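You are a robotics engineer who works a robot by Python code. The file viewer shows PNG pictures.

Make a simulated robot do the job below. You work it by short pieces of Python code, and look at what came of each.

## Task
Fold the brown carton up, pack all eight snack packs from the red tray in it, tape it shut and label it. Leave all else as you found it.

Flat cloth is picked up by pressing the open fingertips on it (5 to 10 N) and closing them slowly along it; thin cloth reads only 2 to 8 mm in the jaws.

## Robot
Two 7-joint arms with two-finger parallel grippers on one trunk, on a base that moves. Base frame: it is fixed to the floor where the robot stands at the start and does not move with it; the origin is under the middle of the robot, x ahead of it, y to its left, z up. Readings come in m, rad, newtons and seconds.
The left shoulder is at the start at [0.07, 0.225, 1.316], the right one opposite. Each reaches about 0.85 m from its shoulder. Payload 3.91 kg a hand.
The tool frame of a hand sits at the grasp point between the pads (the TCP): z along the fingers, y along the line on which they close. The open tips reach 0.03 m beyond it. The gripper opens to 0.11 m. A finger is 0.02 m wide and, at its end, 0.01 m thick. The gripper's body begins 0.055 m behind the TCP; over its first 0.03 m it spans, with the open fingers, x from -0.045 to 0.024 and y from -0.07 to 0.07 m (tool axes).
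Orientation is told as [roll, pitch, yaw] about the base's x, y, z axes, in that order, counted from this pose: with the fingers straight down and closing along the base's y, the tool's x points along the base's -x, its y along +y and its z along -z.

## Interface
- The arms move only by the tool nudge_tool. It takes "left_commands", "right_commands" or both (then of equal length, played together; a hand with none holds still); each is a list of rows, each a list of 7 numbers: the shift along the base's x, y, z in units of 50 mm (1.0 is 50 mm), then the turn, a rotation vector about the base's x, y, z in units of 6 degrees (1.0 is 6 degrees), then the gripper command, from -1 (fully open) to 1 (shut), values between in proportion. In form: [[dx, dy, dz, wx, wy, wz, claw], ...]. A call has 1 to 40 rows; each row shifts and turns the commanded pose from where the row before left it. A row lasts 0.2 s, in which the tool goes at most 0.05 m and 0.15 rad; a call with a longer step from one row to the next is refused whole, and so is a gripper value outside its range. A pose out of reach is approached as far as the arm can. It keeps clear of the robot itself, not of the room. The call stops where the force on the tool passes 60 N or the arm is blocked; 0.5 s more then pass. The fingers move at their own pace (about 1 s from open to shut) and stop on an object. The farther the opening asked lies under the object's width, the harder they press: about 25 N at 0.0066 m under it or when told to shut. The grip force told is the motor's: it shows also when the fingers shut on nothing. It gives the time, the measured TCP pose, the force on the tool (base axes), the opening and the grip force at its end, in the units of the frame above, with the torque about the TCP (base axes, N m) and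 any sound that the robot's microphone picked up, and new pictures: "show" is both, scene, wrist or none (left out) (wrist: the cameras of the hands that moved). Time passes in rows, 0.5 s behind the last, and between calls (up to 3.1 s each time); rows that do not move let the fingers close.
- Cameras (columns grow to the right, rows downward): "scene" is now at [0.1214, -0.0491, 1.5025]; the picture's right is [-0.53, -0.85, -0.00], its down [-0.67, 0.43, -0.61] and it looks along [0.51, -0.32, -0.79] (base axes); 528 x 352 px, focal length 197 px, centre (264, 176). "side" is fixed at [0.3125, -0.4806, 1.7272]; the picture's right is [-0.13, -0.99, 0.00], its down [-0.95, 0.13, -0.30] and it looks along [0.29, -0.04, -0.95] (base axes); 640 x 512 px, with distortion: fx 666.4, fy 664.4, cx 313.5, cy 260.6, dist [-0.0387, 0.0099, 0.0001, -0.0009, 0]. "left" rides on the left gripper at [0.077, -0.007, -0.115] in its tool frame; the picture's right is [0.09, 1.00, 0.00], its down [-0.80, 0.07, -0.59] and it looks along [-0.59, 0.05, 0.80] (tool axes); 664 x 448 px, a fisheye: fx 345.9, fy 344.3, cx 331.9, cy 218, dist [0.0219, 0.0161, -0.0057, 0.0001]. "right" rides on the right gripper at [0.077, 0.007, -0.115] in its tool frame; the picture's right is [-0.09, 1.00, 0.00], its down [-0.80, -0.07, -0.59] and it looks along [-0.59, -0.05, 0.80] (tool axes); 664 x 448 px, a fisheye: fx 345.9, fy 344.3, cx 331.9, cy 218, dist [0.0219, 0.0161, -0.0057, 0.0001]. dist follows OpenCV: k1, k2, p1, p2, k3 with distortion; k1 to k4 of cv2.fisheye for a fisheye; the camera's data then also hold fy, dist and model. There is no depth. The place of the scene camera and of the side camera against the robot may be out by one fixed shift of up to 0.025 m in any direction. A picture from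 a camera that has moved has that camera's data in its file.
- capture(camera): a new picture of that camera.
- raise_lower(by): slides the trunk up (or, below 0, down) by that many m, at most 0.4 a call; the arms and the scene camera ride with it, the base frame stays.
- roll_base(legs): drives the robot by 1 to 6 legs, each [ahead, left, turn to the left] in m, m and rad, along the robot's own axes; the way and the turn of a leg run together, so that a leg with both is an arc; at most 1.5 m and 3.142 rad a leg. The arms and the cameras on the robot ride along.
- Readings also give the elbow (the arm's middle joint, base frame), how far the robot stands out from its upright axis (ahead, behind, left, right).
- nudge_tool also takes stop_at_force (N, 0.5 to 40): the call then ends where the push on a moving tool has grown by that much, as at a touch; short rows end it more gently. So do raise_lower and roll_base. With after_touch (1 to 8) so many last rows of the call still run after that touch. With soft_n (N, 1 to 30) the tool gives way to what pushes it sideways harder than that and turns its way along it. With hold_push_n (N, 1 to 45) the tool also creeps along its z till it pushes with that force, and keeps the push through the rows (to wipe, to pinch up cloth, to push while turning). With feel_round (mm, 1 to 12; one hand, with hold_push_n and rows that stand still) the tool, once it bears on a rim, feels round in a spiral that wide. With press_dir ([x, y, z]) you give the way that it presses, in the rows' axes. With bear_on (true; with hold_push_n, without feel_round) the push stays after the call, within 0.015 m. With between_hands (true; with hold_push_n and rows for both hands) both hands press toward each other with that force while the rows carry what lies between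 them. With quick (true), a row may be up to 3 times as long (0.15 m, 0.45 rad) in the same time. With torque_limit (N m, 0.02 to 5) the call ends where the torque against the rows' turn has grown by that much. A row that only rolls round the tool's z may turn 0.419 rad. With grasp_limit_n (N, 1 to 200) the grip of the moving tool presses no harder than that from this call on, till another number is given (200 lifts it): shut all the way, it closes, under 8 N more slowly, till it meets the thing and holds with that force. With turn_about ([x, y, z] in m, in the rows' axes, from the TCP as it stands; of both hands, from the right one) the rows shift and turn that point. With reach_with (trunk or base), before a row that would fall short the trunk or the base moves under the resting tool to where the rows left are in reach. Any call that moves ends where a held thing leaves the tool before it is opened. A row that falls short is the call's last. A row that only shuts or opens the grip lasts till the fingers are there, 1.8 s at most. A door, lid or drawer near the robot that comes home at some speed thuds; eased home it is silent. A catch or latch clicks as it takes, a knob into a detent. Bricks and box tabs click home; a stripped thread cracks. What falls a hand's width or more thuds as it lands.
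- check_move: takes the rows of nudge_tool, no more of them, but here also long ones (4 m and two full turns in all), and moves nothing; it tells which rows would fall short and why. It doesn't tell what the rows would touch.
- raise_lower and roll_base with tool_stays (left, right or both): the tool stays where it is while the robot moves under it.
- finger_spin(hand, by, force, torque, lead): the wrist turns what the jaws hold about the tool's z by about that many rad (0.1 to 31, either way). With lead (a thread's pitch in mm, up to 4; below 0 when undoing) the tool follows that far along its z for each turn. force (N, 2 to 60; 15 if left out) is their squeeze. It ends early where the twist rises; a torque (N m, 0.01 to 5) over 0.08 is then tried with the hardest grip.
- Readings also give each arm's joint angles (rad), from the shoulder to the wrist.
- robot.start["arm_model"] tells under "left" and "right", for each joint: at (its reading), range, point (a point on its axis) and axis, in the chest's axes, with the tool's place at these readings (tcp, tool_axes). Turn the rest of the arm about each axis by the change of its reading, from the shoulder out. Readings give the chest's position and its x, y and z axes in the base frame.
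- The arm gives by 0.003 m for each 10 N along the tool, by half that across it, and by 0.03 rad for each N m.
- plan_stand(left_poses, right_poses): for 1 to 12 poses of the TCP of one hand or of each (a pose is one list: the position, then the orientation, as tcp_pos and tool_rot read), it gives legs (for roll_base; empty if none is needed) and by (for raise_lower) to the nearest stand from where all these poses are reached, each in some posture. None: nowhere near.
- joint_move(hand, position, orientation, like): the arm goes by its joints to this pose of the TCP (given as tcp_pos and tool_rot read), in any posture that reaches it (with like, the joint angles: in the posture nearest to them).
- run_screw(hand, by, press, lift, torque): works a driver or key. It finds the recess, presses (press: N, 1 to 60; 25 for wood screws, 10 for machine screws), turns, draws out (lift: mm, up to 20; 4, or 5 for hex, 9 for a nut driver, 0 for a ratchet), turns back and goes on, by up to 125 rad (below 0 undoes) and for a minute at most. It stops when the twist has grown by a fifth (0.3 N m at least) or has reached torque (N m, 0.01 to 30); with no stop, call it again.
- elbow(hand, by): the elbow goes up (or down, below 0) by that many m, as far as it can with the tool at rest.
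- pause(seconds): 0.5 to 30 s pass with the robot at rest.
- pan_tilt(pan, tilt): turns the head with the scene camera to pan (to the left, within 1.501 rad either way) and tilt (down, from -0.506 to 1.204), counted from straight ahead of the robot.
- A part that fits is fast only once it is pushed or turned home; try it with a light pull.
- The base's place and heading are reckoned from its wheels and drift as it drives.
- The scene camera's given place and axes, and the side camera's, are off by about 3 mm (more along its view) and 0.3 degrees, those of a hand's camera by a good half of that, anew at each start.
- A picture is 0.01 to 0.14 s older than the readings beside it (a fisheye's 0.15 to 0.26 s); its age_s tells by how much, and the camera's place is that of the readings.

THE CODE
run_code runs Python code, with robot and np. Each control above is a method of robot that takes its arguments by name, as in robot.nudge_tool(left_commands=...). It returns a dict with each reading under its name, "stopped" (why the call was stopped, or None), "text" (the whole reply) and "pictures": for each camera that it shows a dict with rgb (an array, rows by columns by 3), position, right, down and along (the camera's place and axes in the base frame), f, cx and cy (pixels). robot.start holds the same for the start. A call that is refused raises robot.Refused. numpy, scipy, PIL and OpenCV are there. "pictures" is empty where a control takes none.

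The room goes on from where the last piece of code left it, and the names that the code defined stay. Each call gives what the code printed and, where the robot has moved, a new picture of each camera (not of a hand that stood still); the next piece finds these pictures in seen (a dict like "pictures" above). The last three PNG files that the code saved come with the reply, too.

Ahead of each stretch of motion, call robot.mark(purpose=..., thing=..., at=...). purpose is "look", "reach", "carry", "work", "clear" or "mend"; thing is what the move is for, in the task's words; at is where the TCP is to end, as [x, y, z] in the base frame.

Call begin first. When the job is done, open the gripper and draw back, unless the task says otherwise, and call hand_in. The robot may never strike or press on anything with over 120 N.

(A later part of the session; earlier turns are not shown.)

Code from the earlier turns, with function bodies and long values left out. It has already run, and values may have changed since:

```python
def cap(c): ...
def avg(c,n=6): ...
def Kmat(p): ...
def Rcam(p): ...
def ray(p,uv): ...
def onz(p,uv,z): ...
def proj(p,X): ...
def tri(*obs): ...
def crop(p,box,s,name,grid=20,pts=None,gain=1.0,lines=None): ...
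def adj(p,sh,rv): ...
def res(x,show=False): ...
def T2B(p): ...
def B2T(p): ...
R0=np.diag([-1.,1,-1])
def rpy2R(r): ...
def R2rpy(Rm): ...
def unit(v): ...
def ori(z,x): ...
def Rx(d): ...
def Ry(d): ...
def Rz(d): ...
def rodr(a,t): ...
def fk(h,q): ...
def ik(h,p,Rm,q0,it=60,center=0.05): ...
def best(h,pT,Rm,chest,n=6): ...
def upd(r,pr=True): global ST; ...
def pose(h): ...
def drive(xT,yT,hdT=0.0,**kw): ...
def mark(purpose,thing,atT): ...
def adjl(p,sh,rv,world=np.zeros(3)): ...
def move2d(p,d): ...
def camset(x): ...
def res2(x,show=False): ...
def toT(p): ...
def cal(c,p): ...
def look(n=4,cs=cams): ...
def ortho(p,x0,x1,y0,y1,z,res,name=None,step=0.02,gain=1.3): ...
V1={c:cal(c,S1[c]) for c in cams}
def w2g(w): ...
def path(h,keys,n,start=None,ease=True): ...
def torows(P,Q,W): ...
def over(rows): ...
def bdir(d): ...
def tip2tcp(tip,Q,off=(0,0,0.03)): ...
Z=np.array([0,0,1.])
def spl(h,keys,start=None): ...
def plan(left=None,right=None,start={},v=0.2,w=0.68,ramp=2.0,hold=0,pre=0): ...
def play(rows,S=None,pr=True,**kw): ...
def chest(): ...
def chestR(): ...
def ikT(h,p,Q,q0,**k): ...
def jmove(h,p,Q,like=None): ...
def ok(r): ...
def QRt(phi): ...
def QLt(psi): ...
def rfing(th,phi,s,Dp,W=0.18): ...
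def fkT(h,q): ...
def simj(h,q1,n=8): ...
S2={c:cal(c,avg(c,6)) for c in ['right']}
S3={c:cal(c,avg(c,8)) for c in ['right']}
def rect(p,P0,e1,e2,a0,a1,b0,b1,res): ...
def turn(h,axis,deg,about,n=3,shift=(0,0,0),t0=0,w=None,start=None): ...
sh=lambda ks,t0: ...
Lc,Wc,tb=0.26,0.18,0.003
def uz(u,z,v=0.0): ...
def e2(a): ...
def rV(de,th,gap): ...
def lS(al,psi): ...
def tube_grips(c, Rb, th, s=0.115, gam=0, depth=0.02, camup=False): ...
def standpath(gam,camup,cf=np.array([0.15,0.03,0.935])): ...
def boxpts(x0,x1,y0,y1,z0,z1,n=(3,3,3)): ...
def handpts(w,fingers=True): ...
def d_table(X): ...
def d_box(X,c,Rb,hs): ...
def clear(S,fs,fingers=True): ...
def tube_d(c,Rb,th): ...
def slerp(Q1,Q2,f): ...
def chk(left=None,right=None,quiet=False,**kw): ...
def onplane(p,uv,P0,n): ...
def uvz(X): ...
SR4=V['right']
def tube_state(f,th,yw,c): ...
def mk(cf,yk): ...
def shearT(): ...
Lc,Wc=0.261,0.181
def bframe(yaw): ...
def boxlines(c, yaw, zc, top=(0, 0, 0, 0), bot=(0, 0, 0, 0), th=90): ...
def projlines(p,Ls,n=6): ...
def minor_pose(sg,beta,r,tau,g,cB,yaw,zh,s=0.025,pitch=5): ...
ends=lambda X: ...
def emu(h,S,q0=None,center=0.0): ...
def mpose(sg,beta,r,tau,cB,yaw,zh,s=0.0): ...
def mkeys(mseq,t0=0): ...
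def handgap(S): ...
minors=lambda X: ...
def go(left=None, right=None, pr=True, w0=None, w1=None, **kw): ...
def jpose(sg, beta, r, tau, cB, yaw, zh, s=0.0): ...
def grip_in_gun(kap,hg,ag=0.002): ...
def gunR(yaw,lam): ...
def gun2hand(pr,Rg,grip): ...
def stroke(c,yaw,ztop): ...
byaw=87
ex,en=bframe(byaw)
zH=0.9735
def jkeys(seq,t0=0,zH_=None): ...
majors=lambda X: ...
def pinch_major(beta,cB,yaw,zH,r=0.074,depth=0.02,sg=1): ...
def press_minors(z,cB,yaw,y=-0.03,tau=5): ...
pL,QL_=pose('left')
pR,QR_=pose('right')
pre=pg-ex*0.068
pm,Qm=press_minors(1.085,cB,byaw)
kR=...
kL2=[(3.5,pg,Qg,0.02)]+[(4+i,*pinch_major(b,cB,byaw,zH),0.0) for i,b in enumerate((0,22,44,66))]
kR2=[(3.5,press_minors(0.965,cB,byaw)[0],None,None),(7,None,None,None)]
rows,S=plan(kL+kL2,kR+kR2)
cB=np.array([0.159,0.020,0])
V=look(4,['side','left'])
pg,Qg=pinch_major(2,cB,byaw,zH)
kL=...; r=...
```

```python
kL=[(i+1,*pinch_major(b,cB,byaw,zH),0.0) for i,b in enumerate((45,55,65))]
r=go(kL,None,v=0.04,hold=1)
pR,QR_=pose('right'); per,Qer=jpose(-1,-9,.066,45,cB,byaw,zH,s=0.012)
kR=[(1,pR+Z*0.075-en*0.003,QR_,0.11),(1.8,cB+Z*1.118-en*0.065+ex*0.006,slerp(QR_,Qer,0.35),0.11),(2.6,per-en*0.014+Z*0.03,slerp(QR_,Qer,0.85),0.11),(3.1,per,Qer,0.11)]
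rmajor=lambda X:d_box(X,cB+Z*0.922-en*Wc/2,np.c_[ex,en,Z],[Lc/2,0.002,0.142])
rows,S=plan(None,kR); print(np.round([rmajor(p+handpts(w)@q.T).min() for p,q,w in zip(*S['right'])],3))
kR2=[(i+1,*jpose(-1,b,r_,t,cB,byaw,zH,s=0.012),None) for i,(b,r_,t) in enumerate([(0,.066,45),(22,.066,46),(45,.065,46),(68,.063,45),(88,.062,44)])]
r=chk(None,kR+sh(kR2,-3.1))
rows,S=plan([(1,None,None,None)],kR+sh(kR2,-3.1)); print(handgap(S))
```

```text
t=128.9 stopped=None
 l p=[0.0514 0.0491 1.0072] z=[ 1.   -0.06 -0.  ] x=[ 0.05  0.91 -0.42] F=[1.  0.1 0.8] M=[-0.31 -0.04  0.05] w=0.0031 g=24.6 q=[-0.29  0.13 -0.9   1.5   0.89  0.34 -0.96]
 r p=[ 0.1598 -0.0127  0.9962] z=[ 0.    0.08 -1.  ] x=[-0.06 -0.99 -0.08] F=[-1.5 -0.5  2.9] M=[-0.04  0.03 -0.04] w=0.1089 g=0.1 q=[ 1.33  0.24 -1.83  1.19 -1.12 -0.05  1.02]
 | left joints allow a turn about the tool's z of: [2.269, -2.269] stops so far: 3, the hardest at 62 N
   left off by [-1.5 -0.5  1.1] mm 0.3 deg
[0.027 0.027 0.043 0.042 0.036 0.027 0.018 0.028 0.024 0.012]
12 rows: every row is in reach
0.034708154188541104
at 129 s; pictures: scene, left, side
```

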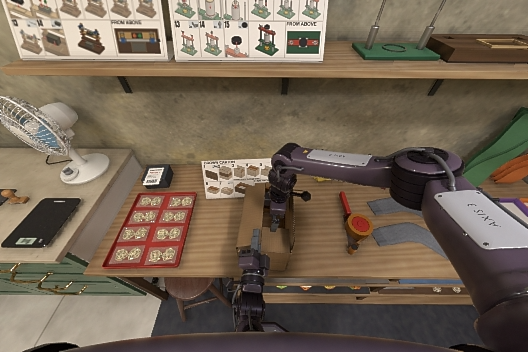

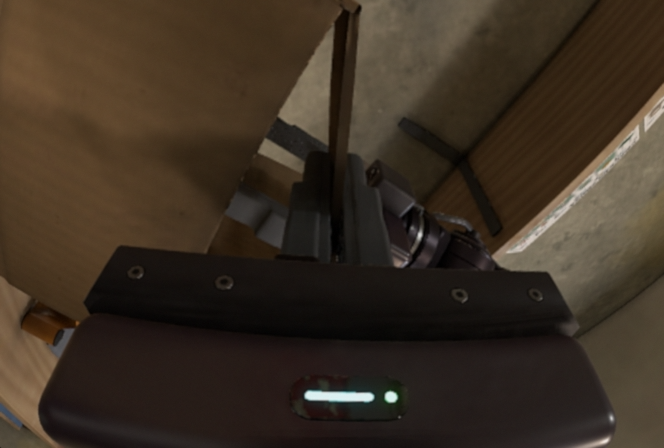

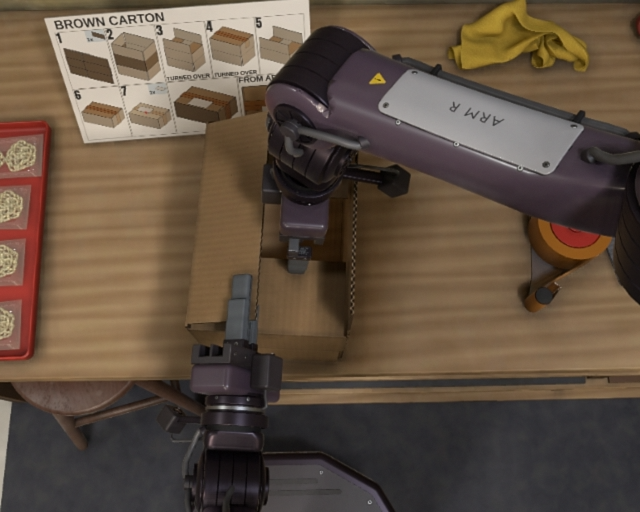

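```python
per,Qer=jpose(-1,-9,.069,45,cB,byaw,zH,s=0.004)
kR=[(1,pR+Z*0.075-en*0.003,QR_,0.11),(1.8,cB+Z*1.118-en*0.065+ex*0.002,slerp(QR_,Qer,0.35),0.11),(2.6,per-en*0.014+Z*0.03,slerp(QR_,Qer,0.85),0.11),(3.1,per,Qer,0.11)]
kR2=[(i+1,*jpose(-1,b,r_,t,cB,byaw,zH,s=0.004),None) for i,(b,r_,t) in enumerate([(0,.069,45),(22,.066,46),(45,.064,46),(68,.063,45),(89,.062,44)])]
mark('work','brown carton',kR2[-1][1])
r=go(None,kR,v=0.15)
if not r['stopped']: r=go(None,kR2[:3],v=0.025,ramp=1,hold=2,stop_at_force=11)
```

```text
t=131.3 stopped=None
 l p=[0.0516 0.0487 1.0073] z=[ 1.   -0.06 -0.  ] x=[ 0.05  0.91 -0.42] F=[ 0.7 -0.3  1.5] M=[-0.27 -0.07 -0.05] w=0.0031 g=25.8 q=[-0.28  0.14 -0.92  1.5   0.91  0.33 -0.95]
 r p=[ 0.1576 -0.1132  1.0633] z=[ 0.04  0.71 -0.71] x=[-0.03 -0.71 -0.71] F=[0.  0.  0.5] M=[-0.01 -0.    0.01] w=0.1092 g=0.0 q=[ 1.21  0.91 -1.63  1.52 -0.73  0.43  0.69]
 | right joints allow a turn about the tool's z of: [2.618, -4.014] stops so far: 3, the hardest at 62 N
   right off by [ 1.6  0.2 -2.6] mm 0.3 deg
t=134.9 stopped=None
 l p=[0.0516 0.0512 1.0075] z=[ 1.   -0.05 -0.  ] x=[ 0.04  0.91 -0.42] F=[-0.6  2.9 -1.9] M=[-0.31 -0.02  0.26] w=0.0031 g=24.6 q=[-0.28  0.14 -0.92  1.5   0.91  0.33 -0.95]
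 r p=[ 0.1587 -0.0493  1.0466] z=[ 0.04  0.72 -0.69] x=[-0.04 -0.69 -0.72] F=[-0.7 -3.   4.7] M=[0.11 0.02 0.02] w=0.1092 g=0.5 q=[ 1.14  0.77 -1.61  1.48 -0.67  0.35  0.74]
 | right joints allow a turn about the tool's z of: [2.618, -4.189] stops so far: 3, the hardest at 62 N
   right off by [-0.7  0.6  5.5] mm 0.4 deg
at 135 s; pictures: scene, right, side
```

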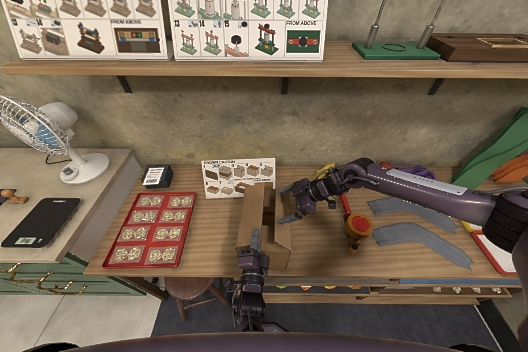

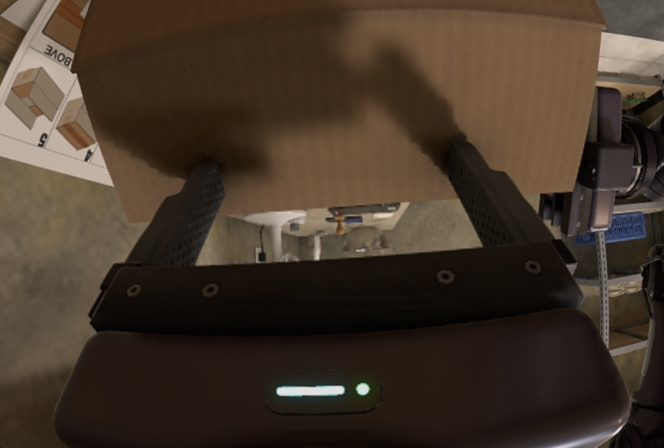

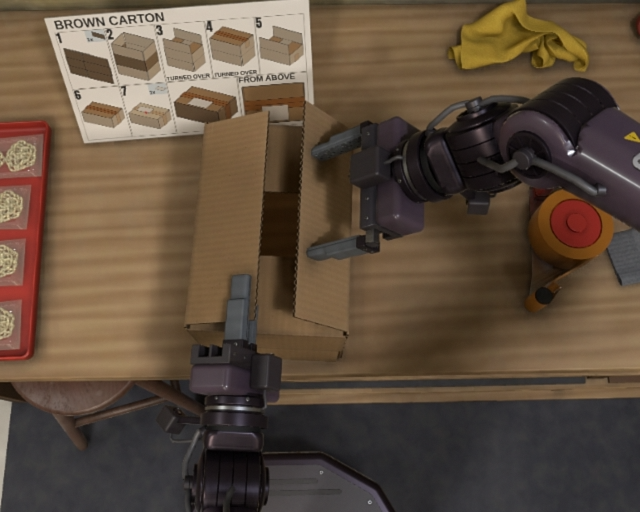

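```python
r=go(None,sh(kR2[3:],3),v=0.025,ramp=1,hold=3,stop_at_force=8)
V=look(4,['side','scene'])
crop(V['side'],(140,60,480,380),4,'b.png',grid=20,gain=1.2,lines=projlines(V['side'],boxlines(cB,byaw,0.922,top=(90,90,90,65),bot=None)))
```

```text
t=137.5 stopped=None
 l p=[0.0516 0.0494 1.0081] z=[ 1.   -0.05 -0.  ] x=[ 0.05  0.9  -0.42] F=[-0.  -1.5 -2.1] M=[-0.36  0.    0.22] w=0.0031 g=24.8 q=[-0.28  0.14 -0.92  1.5   0.91  0.33 -0.95]
 r p=[ 0.1608 -0.0322  1.0051] z=[ 0.04  0.7  -0.72] x=[-0.04 -0.71 -0.7 ] F=[-1.6  1.5  6.4] M=[ 0.14  0.14 -0.06] w=0.1092 g=0.0 q=[ 1.1   0.67 -1.63  1.36 -0.64  0.31  0.71]
 | right joints allow a turn about the tool's z of: [2.793, -4.189] stops so far: 3, the hardest at 62 N
   right off by [ 0.6  0.8 -0.1] mm 0.4 deg
at 138 s; pictures: scene, right, side, b.png
```

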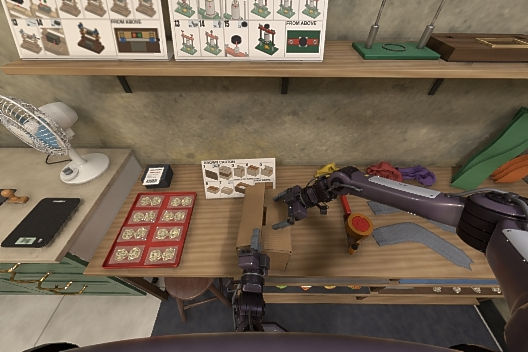

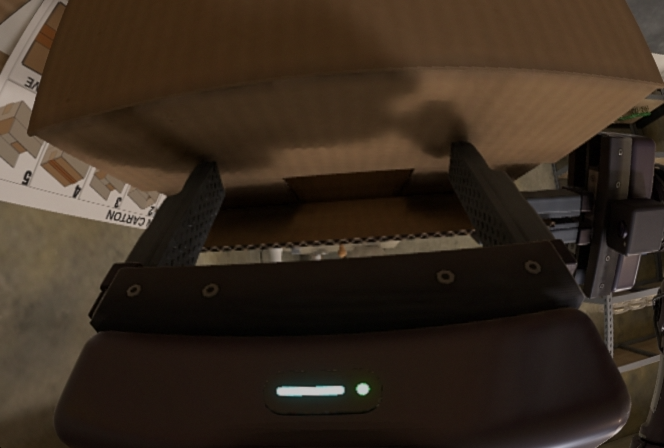

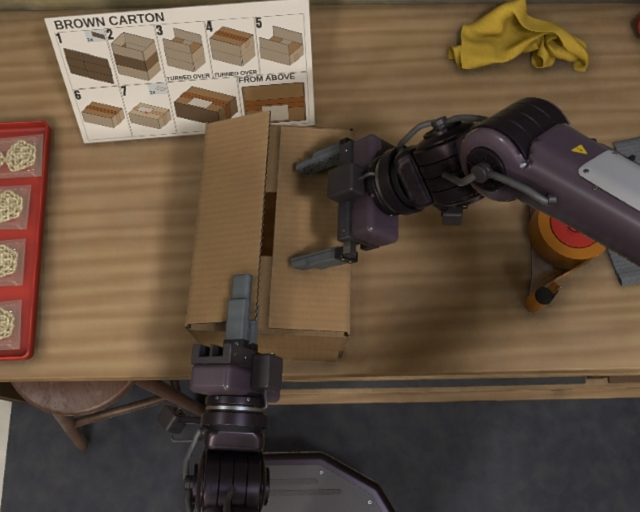

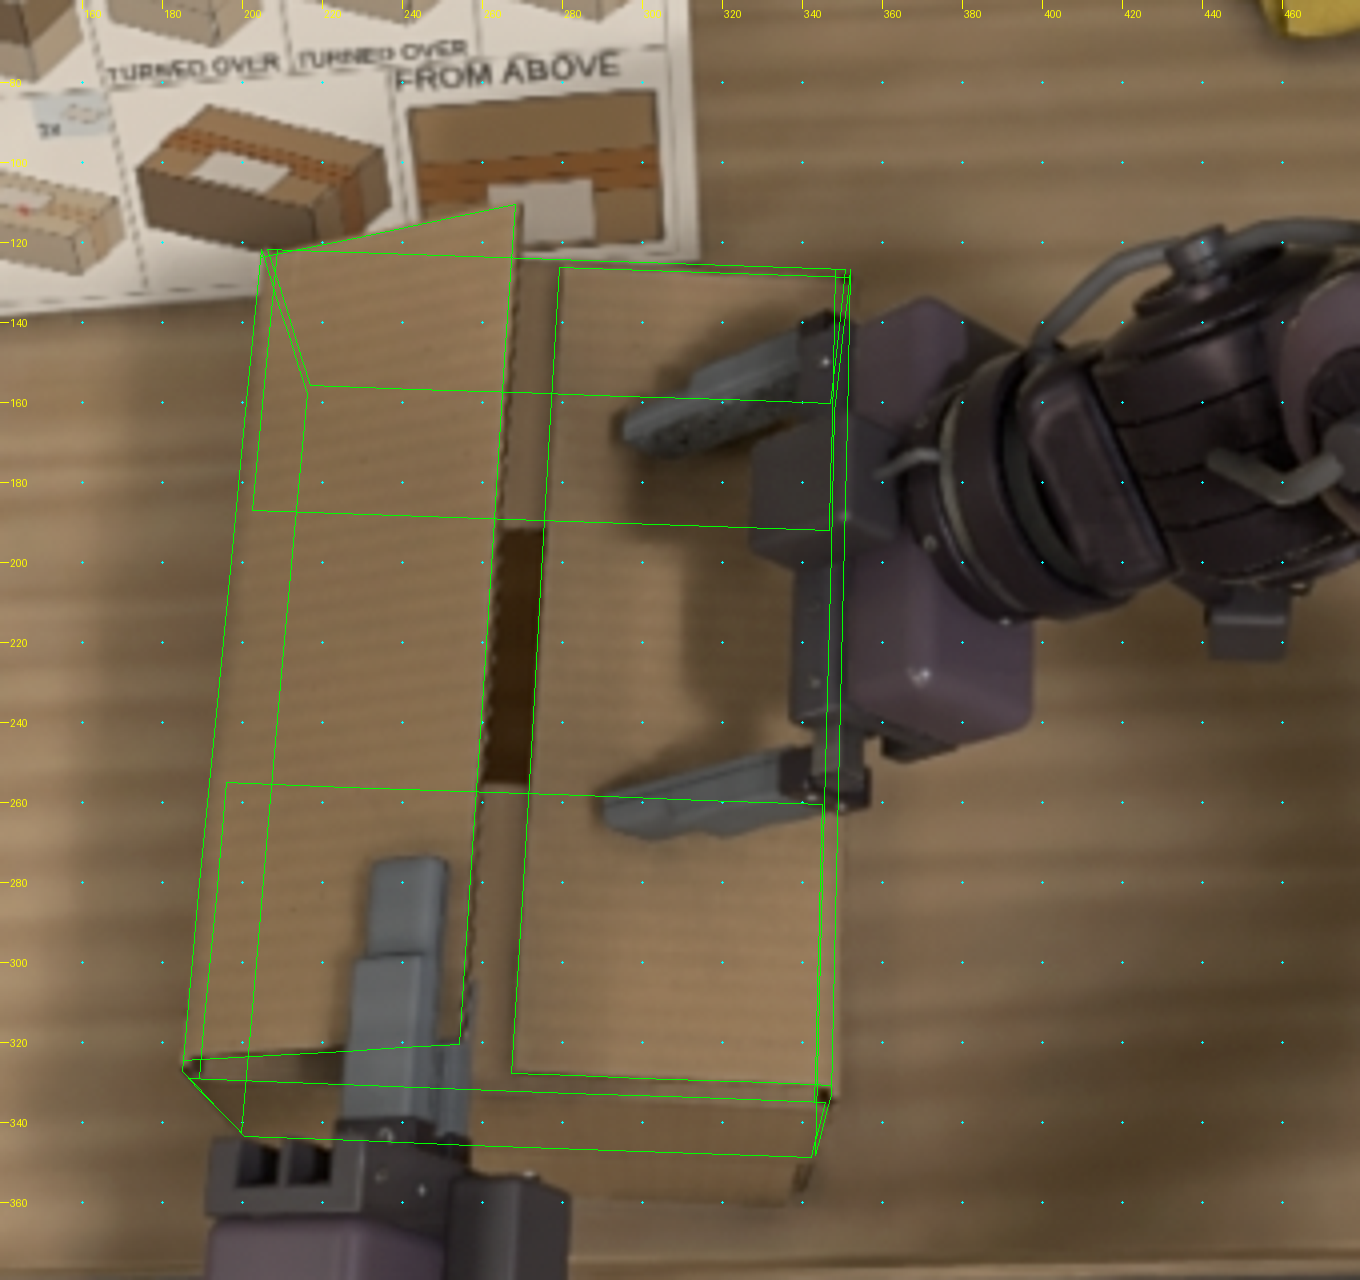

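```python
def QH(yaw,az=55,tilt=50): return Rz(yaw-90-az)@Ry(-tilt)@R0
def tipcorners(w,sides=(1,-1)): return np.array([[sx*0.009,s*(w/2+t),0.03] for s in sides for sx in(-1,1) for t in(0,0.008)])
def on_flap(beta,r,s,Q,w,cB,yaw,zH,sg=1,side=1):
    ex,en=bframe(yaw); out=sg*en; b=np.radians(beta); f=Z*np.cos(b)-out*np.sin(b); nrm=out*np.cos(b)+Z*np.sin(b)
    X=np.array([cB[0],cB[1],zH])+out*Wc/2+f*r+nrm*tb+ex*s
    C=tipcorners(w,(side,))@Q.T; m=C.mean(0); return X-m-nrm*((C-m)@nrm).min()
def flapd(beta,cB,yaw,zH,sg=1):
    ex,en=bframe(yaw); out=sg*en; b=np.radians(beta); f=Z*np.cos(b)-out*np.sin(b); nrm=out*np.cos(b)+Z*np.sin(b)
    c=np.array([cB[0],cB[1],zH])+out*Wc/2+f*0.04525+nrm*0.0015
    return lambda X:d_box(X,c,np.c_[ex,f,nrm],[0.1275,0.04525,0.0015])
def fingerpts(w,side): return np.vstack([boxpts(-0.01,0.01,side*w/2,side*(w/2+0.01),-0.01,0.03,(3,2,12)),boxpts(-0.01,0.01,side*w/2,side*(w/2+0.016),-0.055,-0.01,(3,2,12))])
Qh=QH(byaw); print(Qh[:,1])
hseq=[(15,.074,.085),(35,.072,.085),(55,.070,.08),(73,.068,.075),(90,.067,.07)]
kH=[(i+1,on_flap(b,r_,-0.042,Qh,w,cB,byaw,zH),Qh,w) for i,(b,r_,w) in enumerate(hseq)]
for (b,r_,w),k in zip(hseq,kH): print(b,k[1],flapd(b,cB,byaw,zH)(k[1]+fingerpts(w,-1)@Qh.T).min().round(4), ((k[1]+Qh@[0,-w/2-0.004,0.03]-cB)@np.c_[ex,en]))
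pL,QL_=pose('left'); p1,Q1=pinch_major(38,cB,byaw,zH)
kLa=[(0.5,*pinch_major(52,cB,byaw,zH),0.004),(1,p1,Q1,0.02),(1.6,p1-ex*0.062+Z*0.005+en*0.01,slerp(Q1,Qh,0.08),0.03),(2.4,cB+Z*1.095+en*0.135-ex*0.15,slerp(Q1,Qh,0.6),0.07),(3.2,kH[0][1]+en*0.012+Z*0.006,Qh,0.085)]
rows,S=plan(kLa); print(np.round([flapd(30,cB,byaw,zH)(p+np.vstack([handpts(w),fingerpts(w,1),fingerpts(w,-1)])@q.T).min() for p,q,w in zip(*S['left'])],3))
r=chk(kLa+sh(kH,-3.2))
rows,S=plan(kLa+sh(kH,-3.2),[(1,None,None,None)]); print(handgap(S))
q=emu('left',S['left'])[-1][0]; print(q.round(2))
for cz in (1.44,1.36,1.28,1.22):
    q,e,mg,pts=ik('left',kH[-1][1]-[-0.354,0.023,cz],Qh,q); print(cz,q.round(2),round(e,3),round(mg,2))
```

```text
[0.848  0.5299 0.    ]
15 [0.0696 0.096  1.0663] 0.013 [-0.1182  0.0257]
35 [0.0682 0.0702 1.0546] 0.0114 [-0.1182 -0.0001]
55 [0.0695 0.0556 1.0389] 0.006 [-0.1141 -0.0132]
73 [0.0712 0.0477 1.0212] 0.0062 [-0.11   -0.0195]
90 [0.073  0.0445 1.0027] 0.0093 [-0.1059 -0.0212]
[ 0.02   0.015  0.006 -0.001 -0.001  0.004  0.017  0.016  0.026  0.04   0.048  0.043  0.031  0.006  0.   ]
17 rows: every row is in reach
0.03860920871097154
[ 0.11  0.64 -0.73  1.85 -0.54 -0.4   0.55]
1.44 [ 0.14  0.68 -0.78  1.86 -0.5  -0.39  0.58] 0.0 0.65
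1.36 [ 0.25  0.77 -0.76  2.06 -0.66 -0.48  0.84] 0.0 0.45
1.28 [ 0.55  0.88 -0.86  2.22 -0.81 -0.47  1.21] 0.0 0.3
1.22 [ 0.92  0.95 -1.04  2.3  -0.88 -0.38  1.52] 0.0 0.21
at 138 s; pictures: scene, side
```

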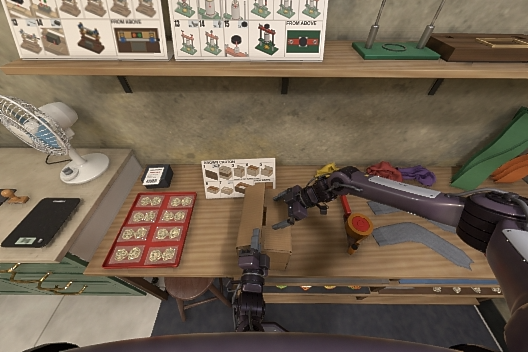

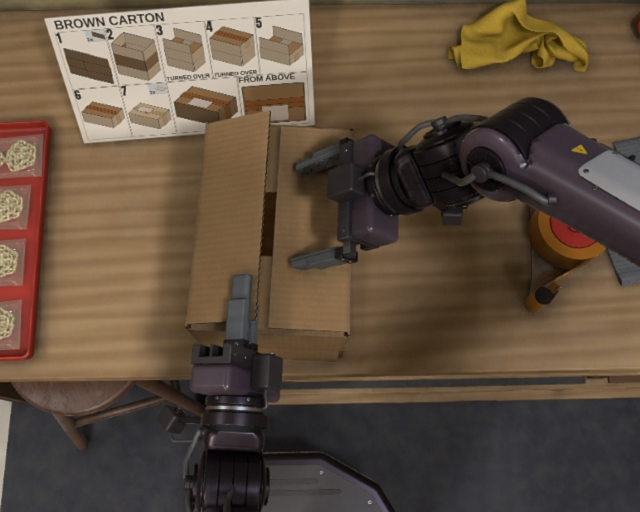

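```python
pab=on_flap(32,0.074,-0.042,Qh,0.085,cB,byaw,zH)+Z*0.04+en*0.004
kLa=[(0.5,*pinch_major(52,cB,byaw,zH),0.0),(1,p1,Q1,0.022),(1.7,p1-ex*0.064+Z*0.005+en*0.005,slerp(Q1,Qh,0.06),0.03),(2.4,cB+Z*1.095+en*0.09-ex*0.155,slerp(Q1,Qh,0.55),0.065),(3.0,pab,Qh,0.085)]
rows,S=plan(kLa)
for b in (25,35): print(np.round([flapd(b,cB,byaw,zH)(p+np.vstack([handpts(w),fingerpts(w,1),fingerpts(w,-1)])@q.T).min() for p,q,w in zip(*S['left'])],3))
r=chk(kLa,v=0.12)
mark('reach','brown carton',kH[-1][1])
if ok(r): r=go(kLa,v=lambda t:0.04 if t<1 else 0.12)
V=look(4,['side','scene'])
crop(V['side'],(140,60,480,380),4,'b.png',grid=20,gain=1.2,lines=projlines(V['side'],boxlines(cB,byaw,0.922,top=(90,90,90,32),bot=None)))
```

```text
[ 0.026  0.022  0.014  0.003 -0.001 -0.001  0.013  0.022  0.018  0.019  0.023  0.023  0.019  0.021  0.024  0.017]
[ 0.014  0.01   0.002 -0.001 -0.     0.009  0.019  0.016  0.019  0.024  0.03   0.03   0.024  0.019  0.027  0.031]
16 rows: every row is in reach
t=141.7 stopped=None
 l p=[0.0684 0.0794 1.0961] z=[ 0.4  -0.66 -0.64] x=[-0.33  0.55 -0.77] F=[ 0.   0.6 -0.6] M=[-0.    0.01  0.02] w=0.0855 g=0.2 q=[ 0.12  0.78 -0.54  2.1  -0.8  -0.42  0.82]
 r p=[ 0.162  -0.032   1.0035] z=[ 0.04  0.7  -0.72] x=[-0.04 -0.72 -0.7 ] F=[-0.3 -0.2  4. ] M=[ 0.09  0.16 -0.03] w=0.1092 g=0.2 q=[ 1.1   0.67 -1.63  1.36 -0.64  0.31  0.71]
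 | left joints allow a turn about the tool's z of: [4.014, -2.618] stops so far: 3, the hardest at 62 N
   left off by [-0.2  2.6 -2.3] mm 0.8 deg
at 142 s; pictures: scene, left, side, b.png
```

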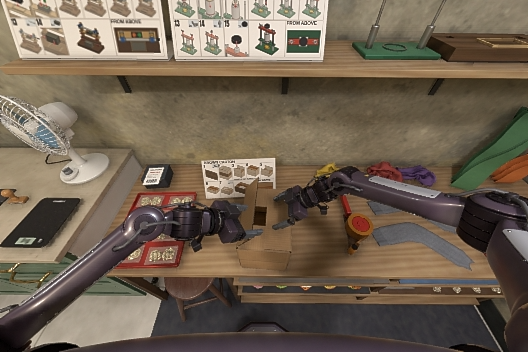

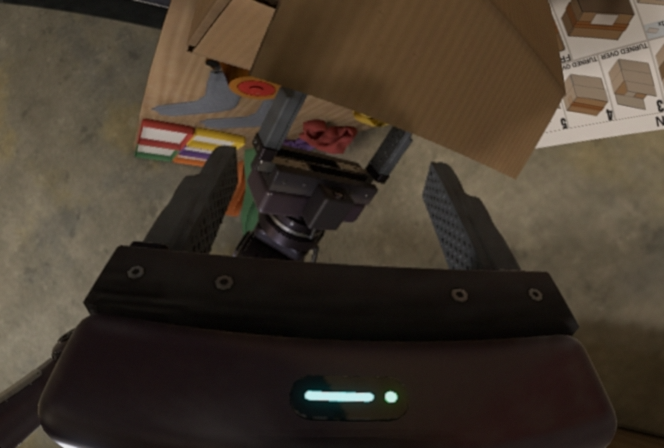

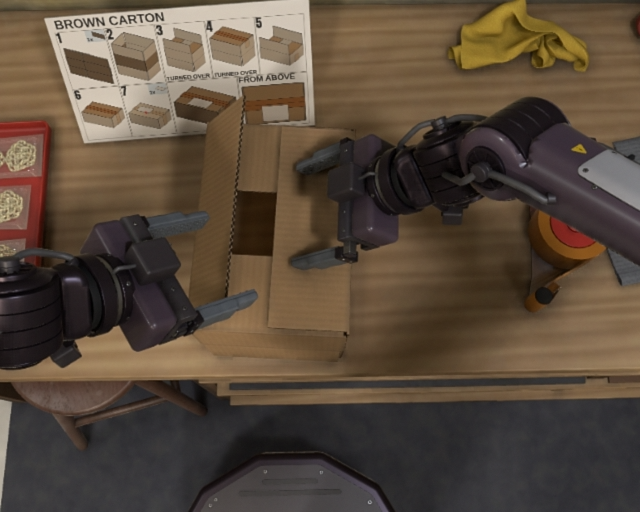

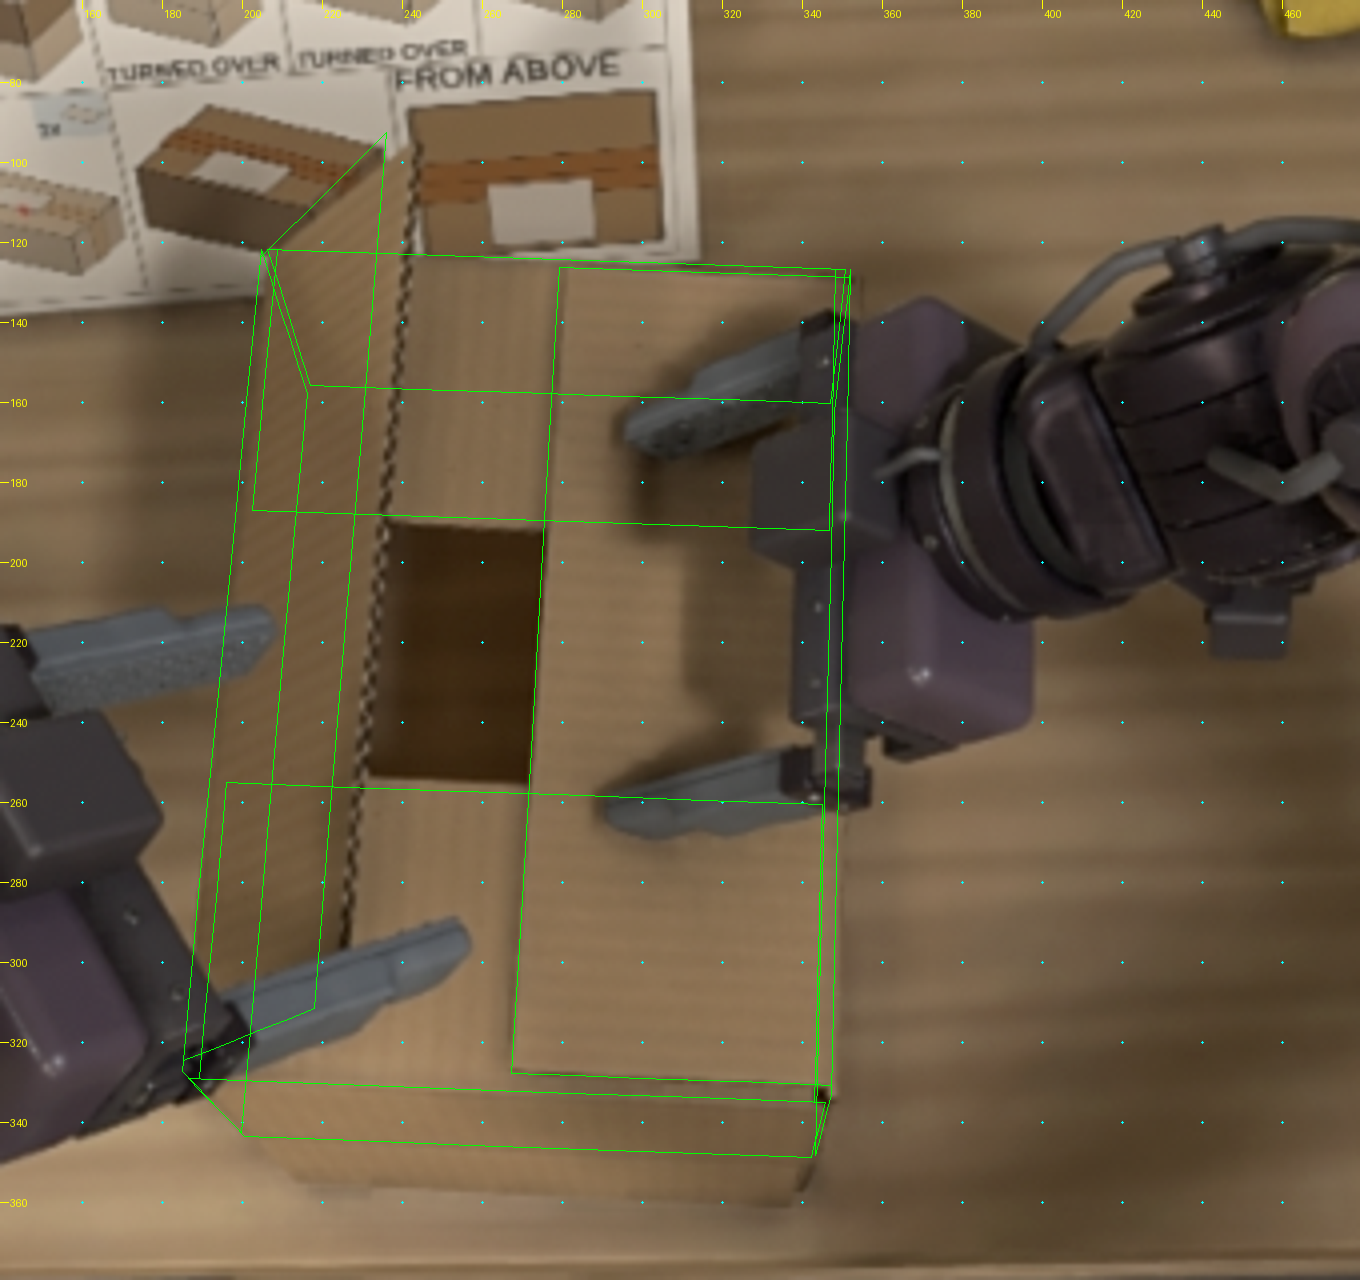

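```python
hseq=[(33,.073,.078),(50,.071,.078),(70,.069,.078),(90,.068,.078)]
kH=[(i+1,on_flap(b,r_,-0.036,Qh,w,cB,byaw,zH),Qh,w) for i,(b,r_,w) in enumerate(hseq)]
for (b,r_,w),k in zip(hseq,kH): print(b,flapd(max(b,38),cB,byaw,zH)(k[1]+fingerpts(w,-1)@Qh.T).min().round(4), ((k[1]+Qh@[0,-w/2-0.004,0.03]-cB)@np.c_[ex,en]))
r=chk(kH,v=0.04)
mark('work','brown carton',kH[-1][1])
if ok(r): r=go(kH,v=lambda t:0.08 if t<1 else 0.035,hold=3)
```

```text
33 0.005 [-0.1064  0.0057]
50 0.0054 [-0.1064 -0.0089]
70 0.0073 [-0.1064 -0.0207]
90 0.0133 [-0.1064 -0.0268]
15 rows: every row is in reach
t=145.1 stopped=None
 l p=[0.0759 0.0367 1.0065] z=[ 0.41 -0.65 -0.64] x=[-0.33  0.55 -0.77] F=[-0.3  0.1  5.4] M=[ 0.03 -0.18  0.01] w=0.0785 g=0.3 q=[ 0.1   0.6  -0.71  1.84 -0.55 -0.42  0.51]
 r p=[ 0.1611 -0.0313  1.0043] z=[ 0.04  0.7  -0.72] x=[-0.04 -0.72 -0.7 ] F=[-0.1 -0.3  4.1] M=[ 0.06  0.13 -0.02] w=0.1092 g=0.1 q=[ 1.1   0.67 -1.63  1.36 -0.64  0.31  0.71]
 | left joints allow a turn about the tool's z of: [4.363, -3.142] stops so far: 3, the hardest at 62 N
   left off by [ 0.4 -4.4  3.8] mm 0.7 deg
at 145 s; pictures: scene, left, side
```

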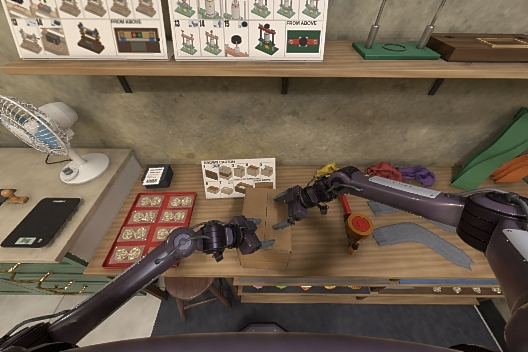

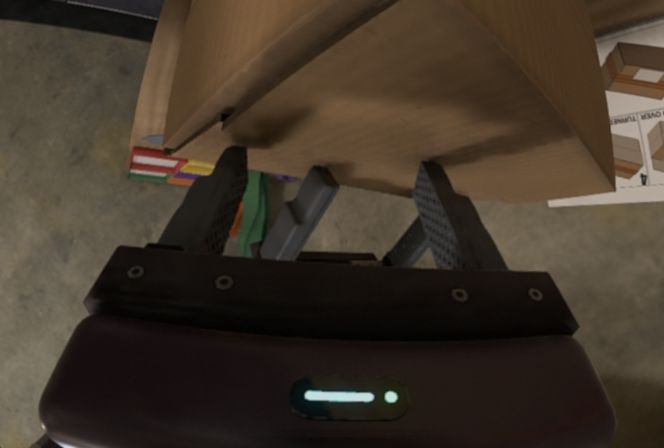

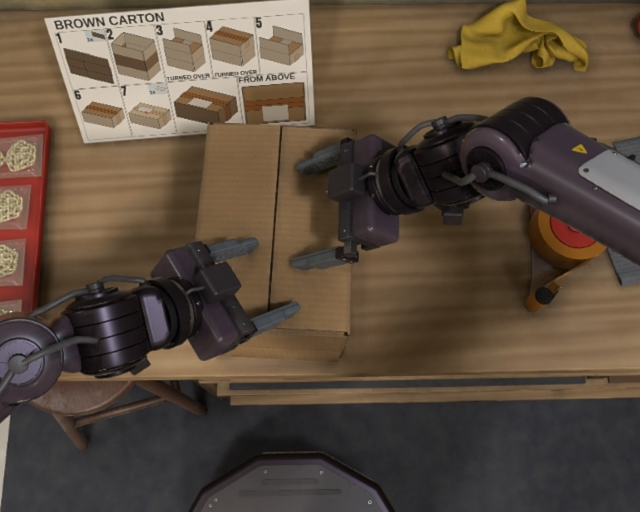

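```python
crop(S2['right'],(30,0,400,170),4,'a.png',grid=10,gain=1.7)
crop(V1['left'],(0,70,110,310),5,'b.png',grid=10,gain=1.6)
crop(SR4,(30,20,240,190),6,'c.png',grid=10,gain=1.7)
```

```text
at 145 s; pictures: a.png, b.png, c.png
```

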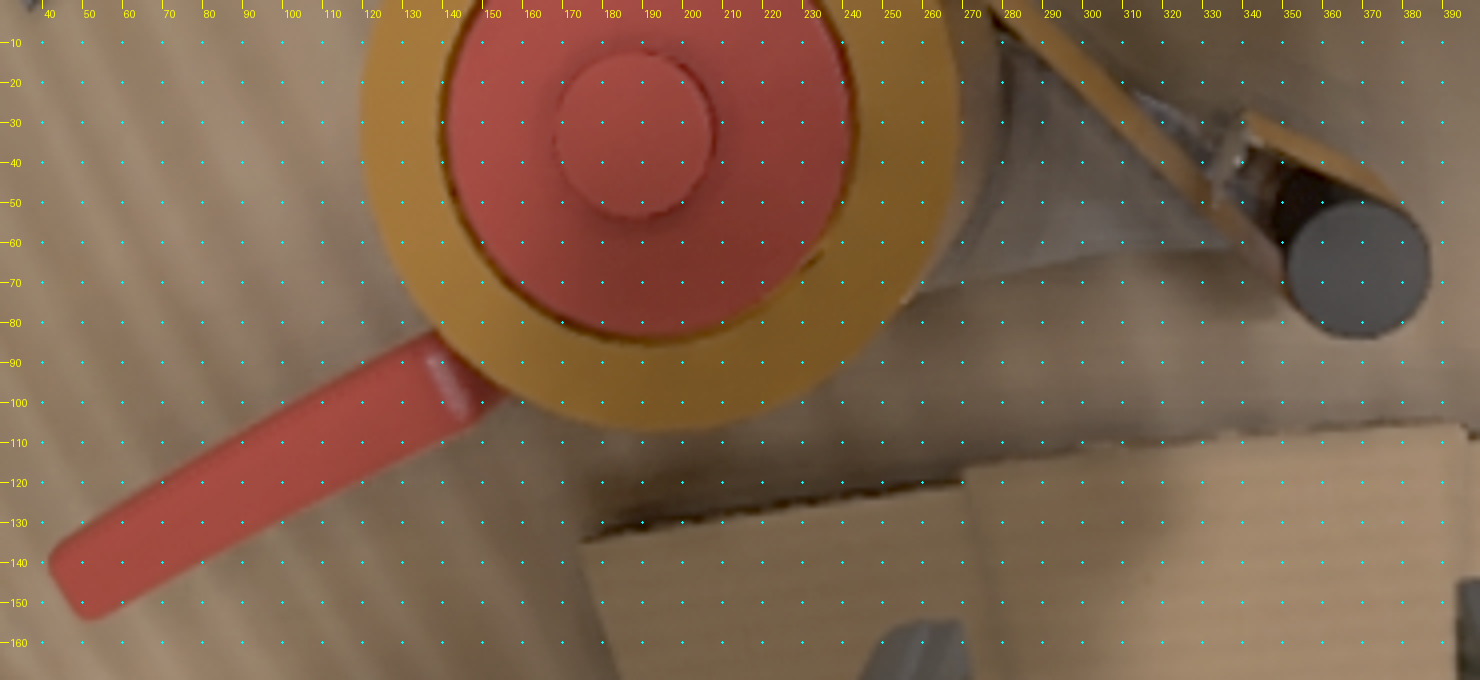

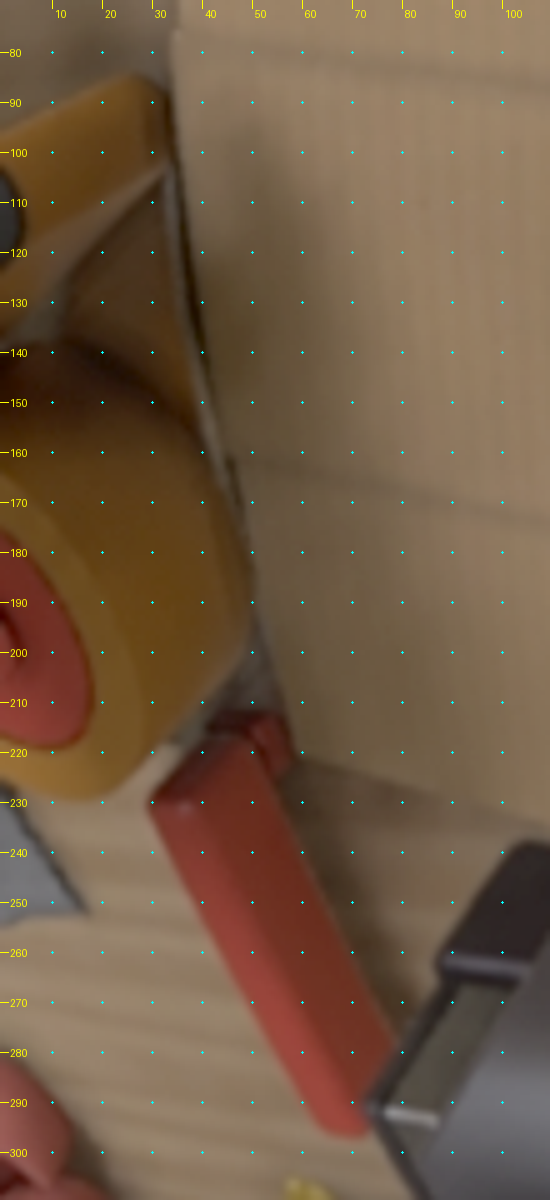

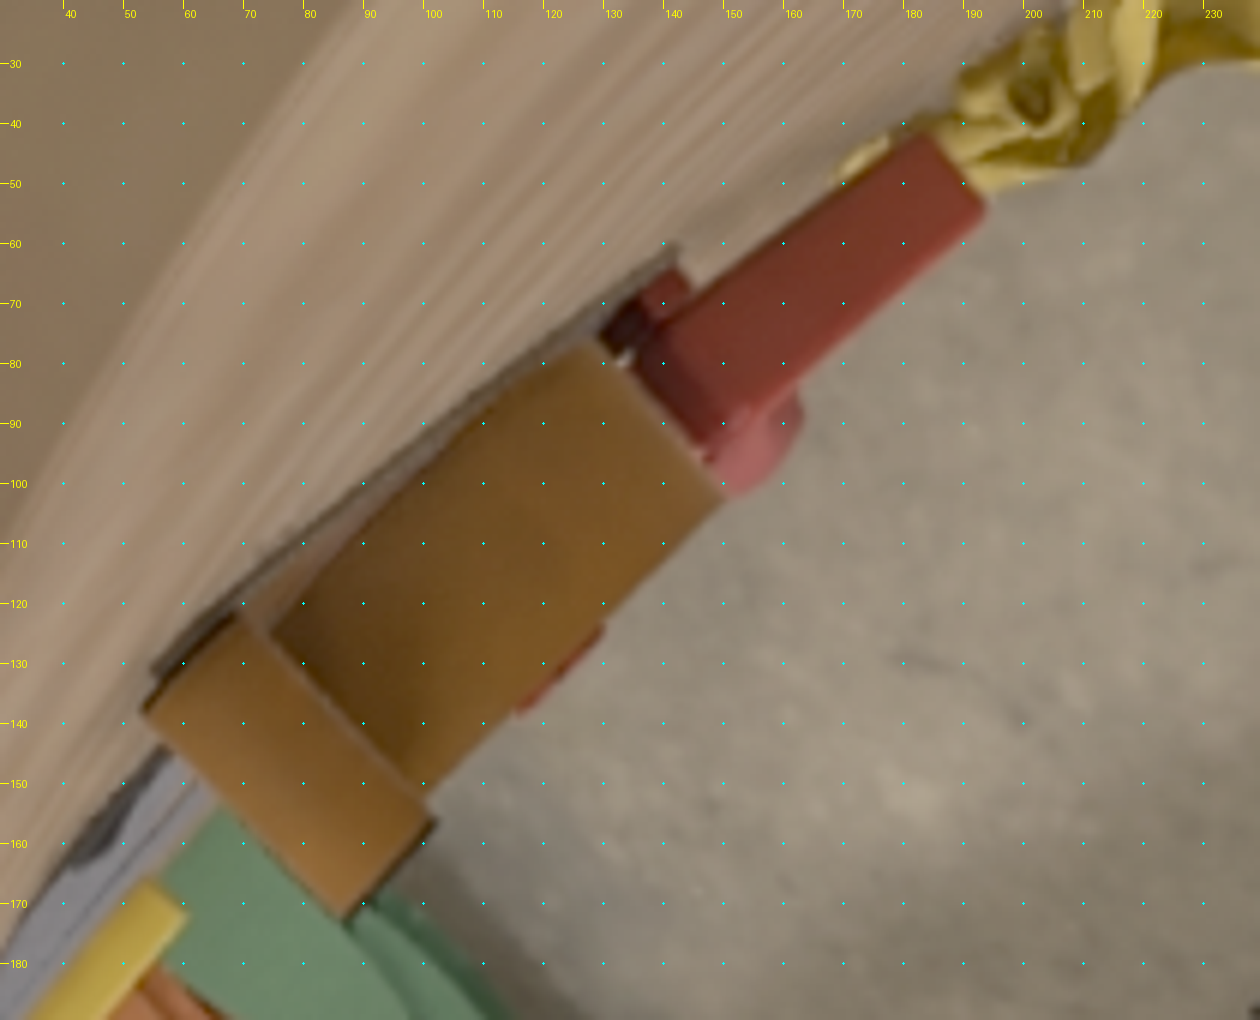

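```python
A2,A3,sd0=S2['right'],S3['right'],V1['side']
print('roller top',tri((A2,(369,66.5)),(A3,(413.5,157)),(sd0,(543.5,295)),(V1['right'],(388.3,147.3))))
print('hub',tri((A2,(188,33)),(sd0,(577.5,222)),(V1['right'],(336,237))))
print('handle far top',tri((A2,(45,148)),(sd0,(537.5,110))),'near top',tri((A2,(142,93)),(sd0,(548,187))))
print('blade tip top',tri((A2,(342,35)),(A3,(358,86))),'blade root',tri((A3,(337.5,125)),(sd0,(553,282))), 'tip',tri((A3,(358,86)),(sd0,(560,287))))
print(onz(A3,[(358,86),(337.5,125),(413.5,157),(451,153),(376,157),(413,190),(415,124)],0.835))
print('handle side',onplane(SR4,[(184,40),(194.5,54),(151,89),(139,74),(141,64)],[0,-0.362,0],np.array([0,1,0])))
print('tape edges',onplane(SR4,[(53,137.5),(87,173),(69,121),(102,156.5)],[0.095,-0.3435,0],unit([1,-0.6,0])))
print(onz(A2,[(42,139),(52,155),(138,82),(147,106)],0.826))
ortho(A2,0.07,0.40,-0.47,-0.32,0.835,0.0003,'a.png',0.01,1.6)
```

```text
roller top (array([ 0.0994, -0.3432,  0.8338]), [[1.3, -0.3], [-2.0, 1.9], [-0.2, -0.3], [-0.7, -0.1]])
hub (array([ 0.2046, -0.4014,  0.8403]), [[3.6, -1.8], [-0.4, -1.2], [-0.2, 0.9]])
handle far top (array([ 0.3856, -0.369 ,  0.835 ]), [[1.9, 0.3], [0.9, -1.0]]) near top (array([ 0.2653, -0.3731,  0.8259]), [[3.2, -0.3], [0.8, -1.6]])
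blade tip top (array([ 0.1114, -0.3675,  0.8277]), [[1.7, -0.5], [-4.1, 1.2]]) blade root (array([ 0.1182, -0.3591,  0.8328]), [[1.5, -0.9], [-0.1, -0.4]]) tip (array([ 0.1104, -0.3686,  0.8318]), [[-0.6, 0.4], [0.1, 0.1]])
[[ 0.1102 -0.3695  0.835 ]
 [ 0.1185 -0.3598  0.835 ]
 [ 0.0989 -0.3443  0.835 ]
 [ 0.0871 -0.343   0.835 ]
 [ 0.11   -0.347   0.835 ]
 [ 0.1006 -0.3326  0.835 ]
 [ 0.0968 -0.3548  0.835 ]]
handle side [[ 0.3936 -0.362   0.7906]
 [ 0.3925 -0.362   0.8206]
 [ 0.2585 -0.362   0.8189]
 [ 0.2595 -0.362   0.7918]
 [ 0.2756 -0.362   0.7821]]
tape edges [[ 0.0901 -0.3517  0.7829]
 [ 0.0897 -0.3523  0.8349]
 [ 0.1033 -0.3297  0.7839]
 [ 0.103  -0.3302  0.8342]]
[[ 0.3957 -0.3782  0.826 ]
 [ 0.3947 -0.3598  0.826 ]
 [ 0.2672 -0.3832  0.826 ]
 [ 0.2689 -0.3628  0.826 ]]
at 145 s; pictures: a.png
```

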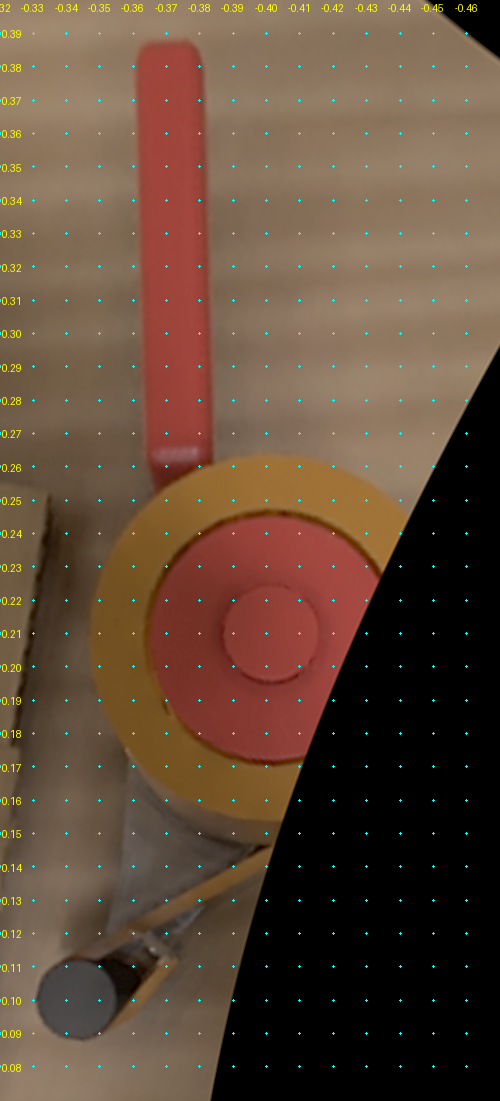

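```python
GUN0=np.array([0.0992,-0.3437,0.809]); RG0=Rz(1.4)
def grip_in_gun(kap,hg,ag):
    k=np.radians(kap); return np.array([hg,-0.0328,ag]),ori([np.sin(k),0,-np.cos(k)],[-np.cos(k),0,-np.sin(k)])
GRIP=grip_in_gun(35,0.195,0.0073)
pgun,Qgun=gun2hand(GUN0,RG0,GRIP); print(pgun)
r=go([(1,None,None,None)],hold=7,hold_push_n=11,press_dir=[0,0,-1],bear_on=True)
pR,QR_=pose('right'); DZ=0.17
pre=pgun-Qgun[:,2]*0.045+Z*0.02
kR=[(0.5,pR+Z*0.035-en*0.02,QR_,0.10),(1.4,np.array([0.19,-0.2,1.075]),Rz(40)@Ry(-42)@R0,0.07),(2.4,pre+Z*DZ,Qgun,0.048)]
r=chk(None,kR)
mark('reach','tape gun',pgun)
if ok(r): r=go(None,kR)
```

```text
[ 0.2949 -0.3717  0.8163]
t=146.9 stopped=None
 l p=[0.0758 0.037  1.    ] z=[ 0.41 -0.65 -0.64] x=[-0.33  0.54 -0.77] F=[-0.2  0.5 10.2] M=[-0.2  -0.04  0.03] w=0.0784 g=0.1 q=[ 0.1   0.59 -0.71  1.82 -0.55 -0.4   0.5 ]
 r p=[ 0.1603 -0.0324  1.0014] z=[ 0.04  0.69 -0.72] x=[-0.04 -0.72 -0.69] F=[1.5 1.  1.9] M=[ 0.08  0.12 -0.04] w=0.1091 g=0.0 q=[ 1.09  0.67 -1.64  1.36 -0.64  0.31  0.71]
 | left joints allow a turn about the tool's z of: [4.363, -3.142] stops so far: 3, the hardest at 62 N
   left off by [-0.1  0.4 -6.5] mm 0.5 deg
14 rows: every row is in reach
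t=150.9 stopped=None
 l p=[0.0759 0.0368 0.9989] z=[ 0.41 -0.65 -0.64] x=[-0.33  0.54 -0.77] F=[-1.2  1.3 11.1] M=[-0.22 -0.02  0.02] w=0.0784 g=0.0 q=[ 0.1   0.59 -0.71  1.81 -0.54 -0.4   0.5 ]
 r p=[ 0.2656 -0.3753  1.0448] z=[ 0.57  0.01 -0.82] x=[-0.82 -0.02 -0.57] F=[-0.6 -0.2  0.3] M=[ 0.02 -0.01  0.01] w=0.0481 g=0.1 q=[ 1.04  1.08 -1.42  1.36 -0.6  -0.26  1.65]
 | right joints allow a turn about the tool's z of: [4.189, -5.061] stops so far: 3, the hardest at 62 N
   right off by [-3.6 -3.   1.6] mm 0.5 deg
at 151 s; pictures: scene, right, left, side
```

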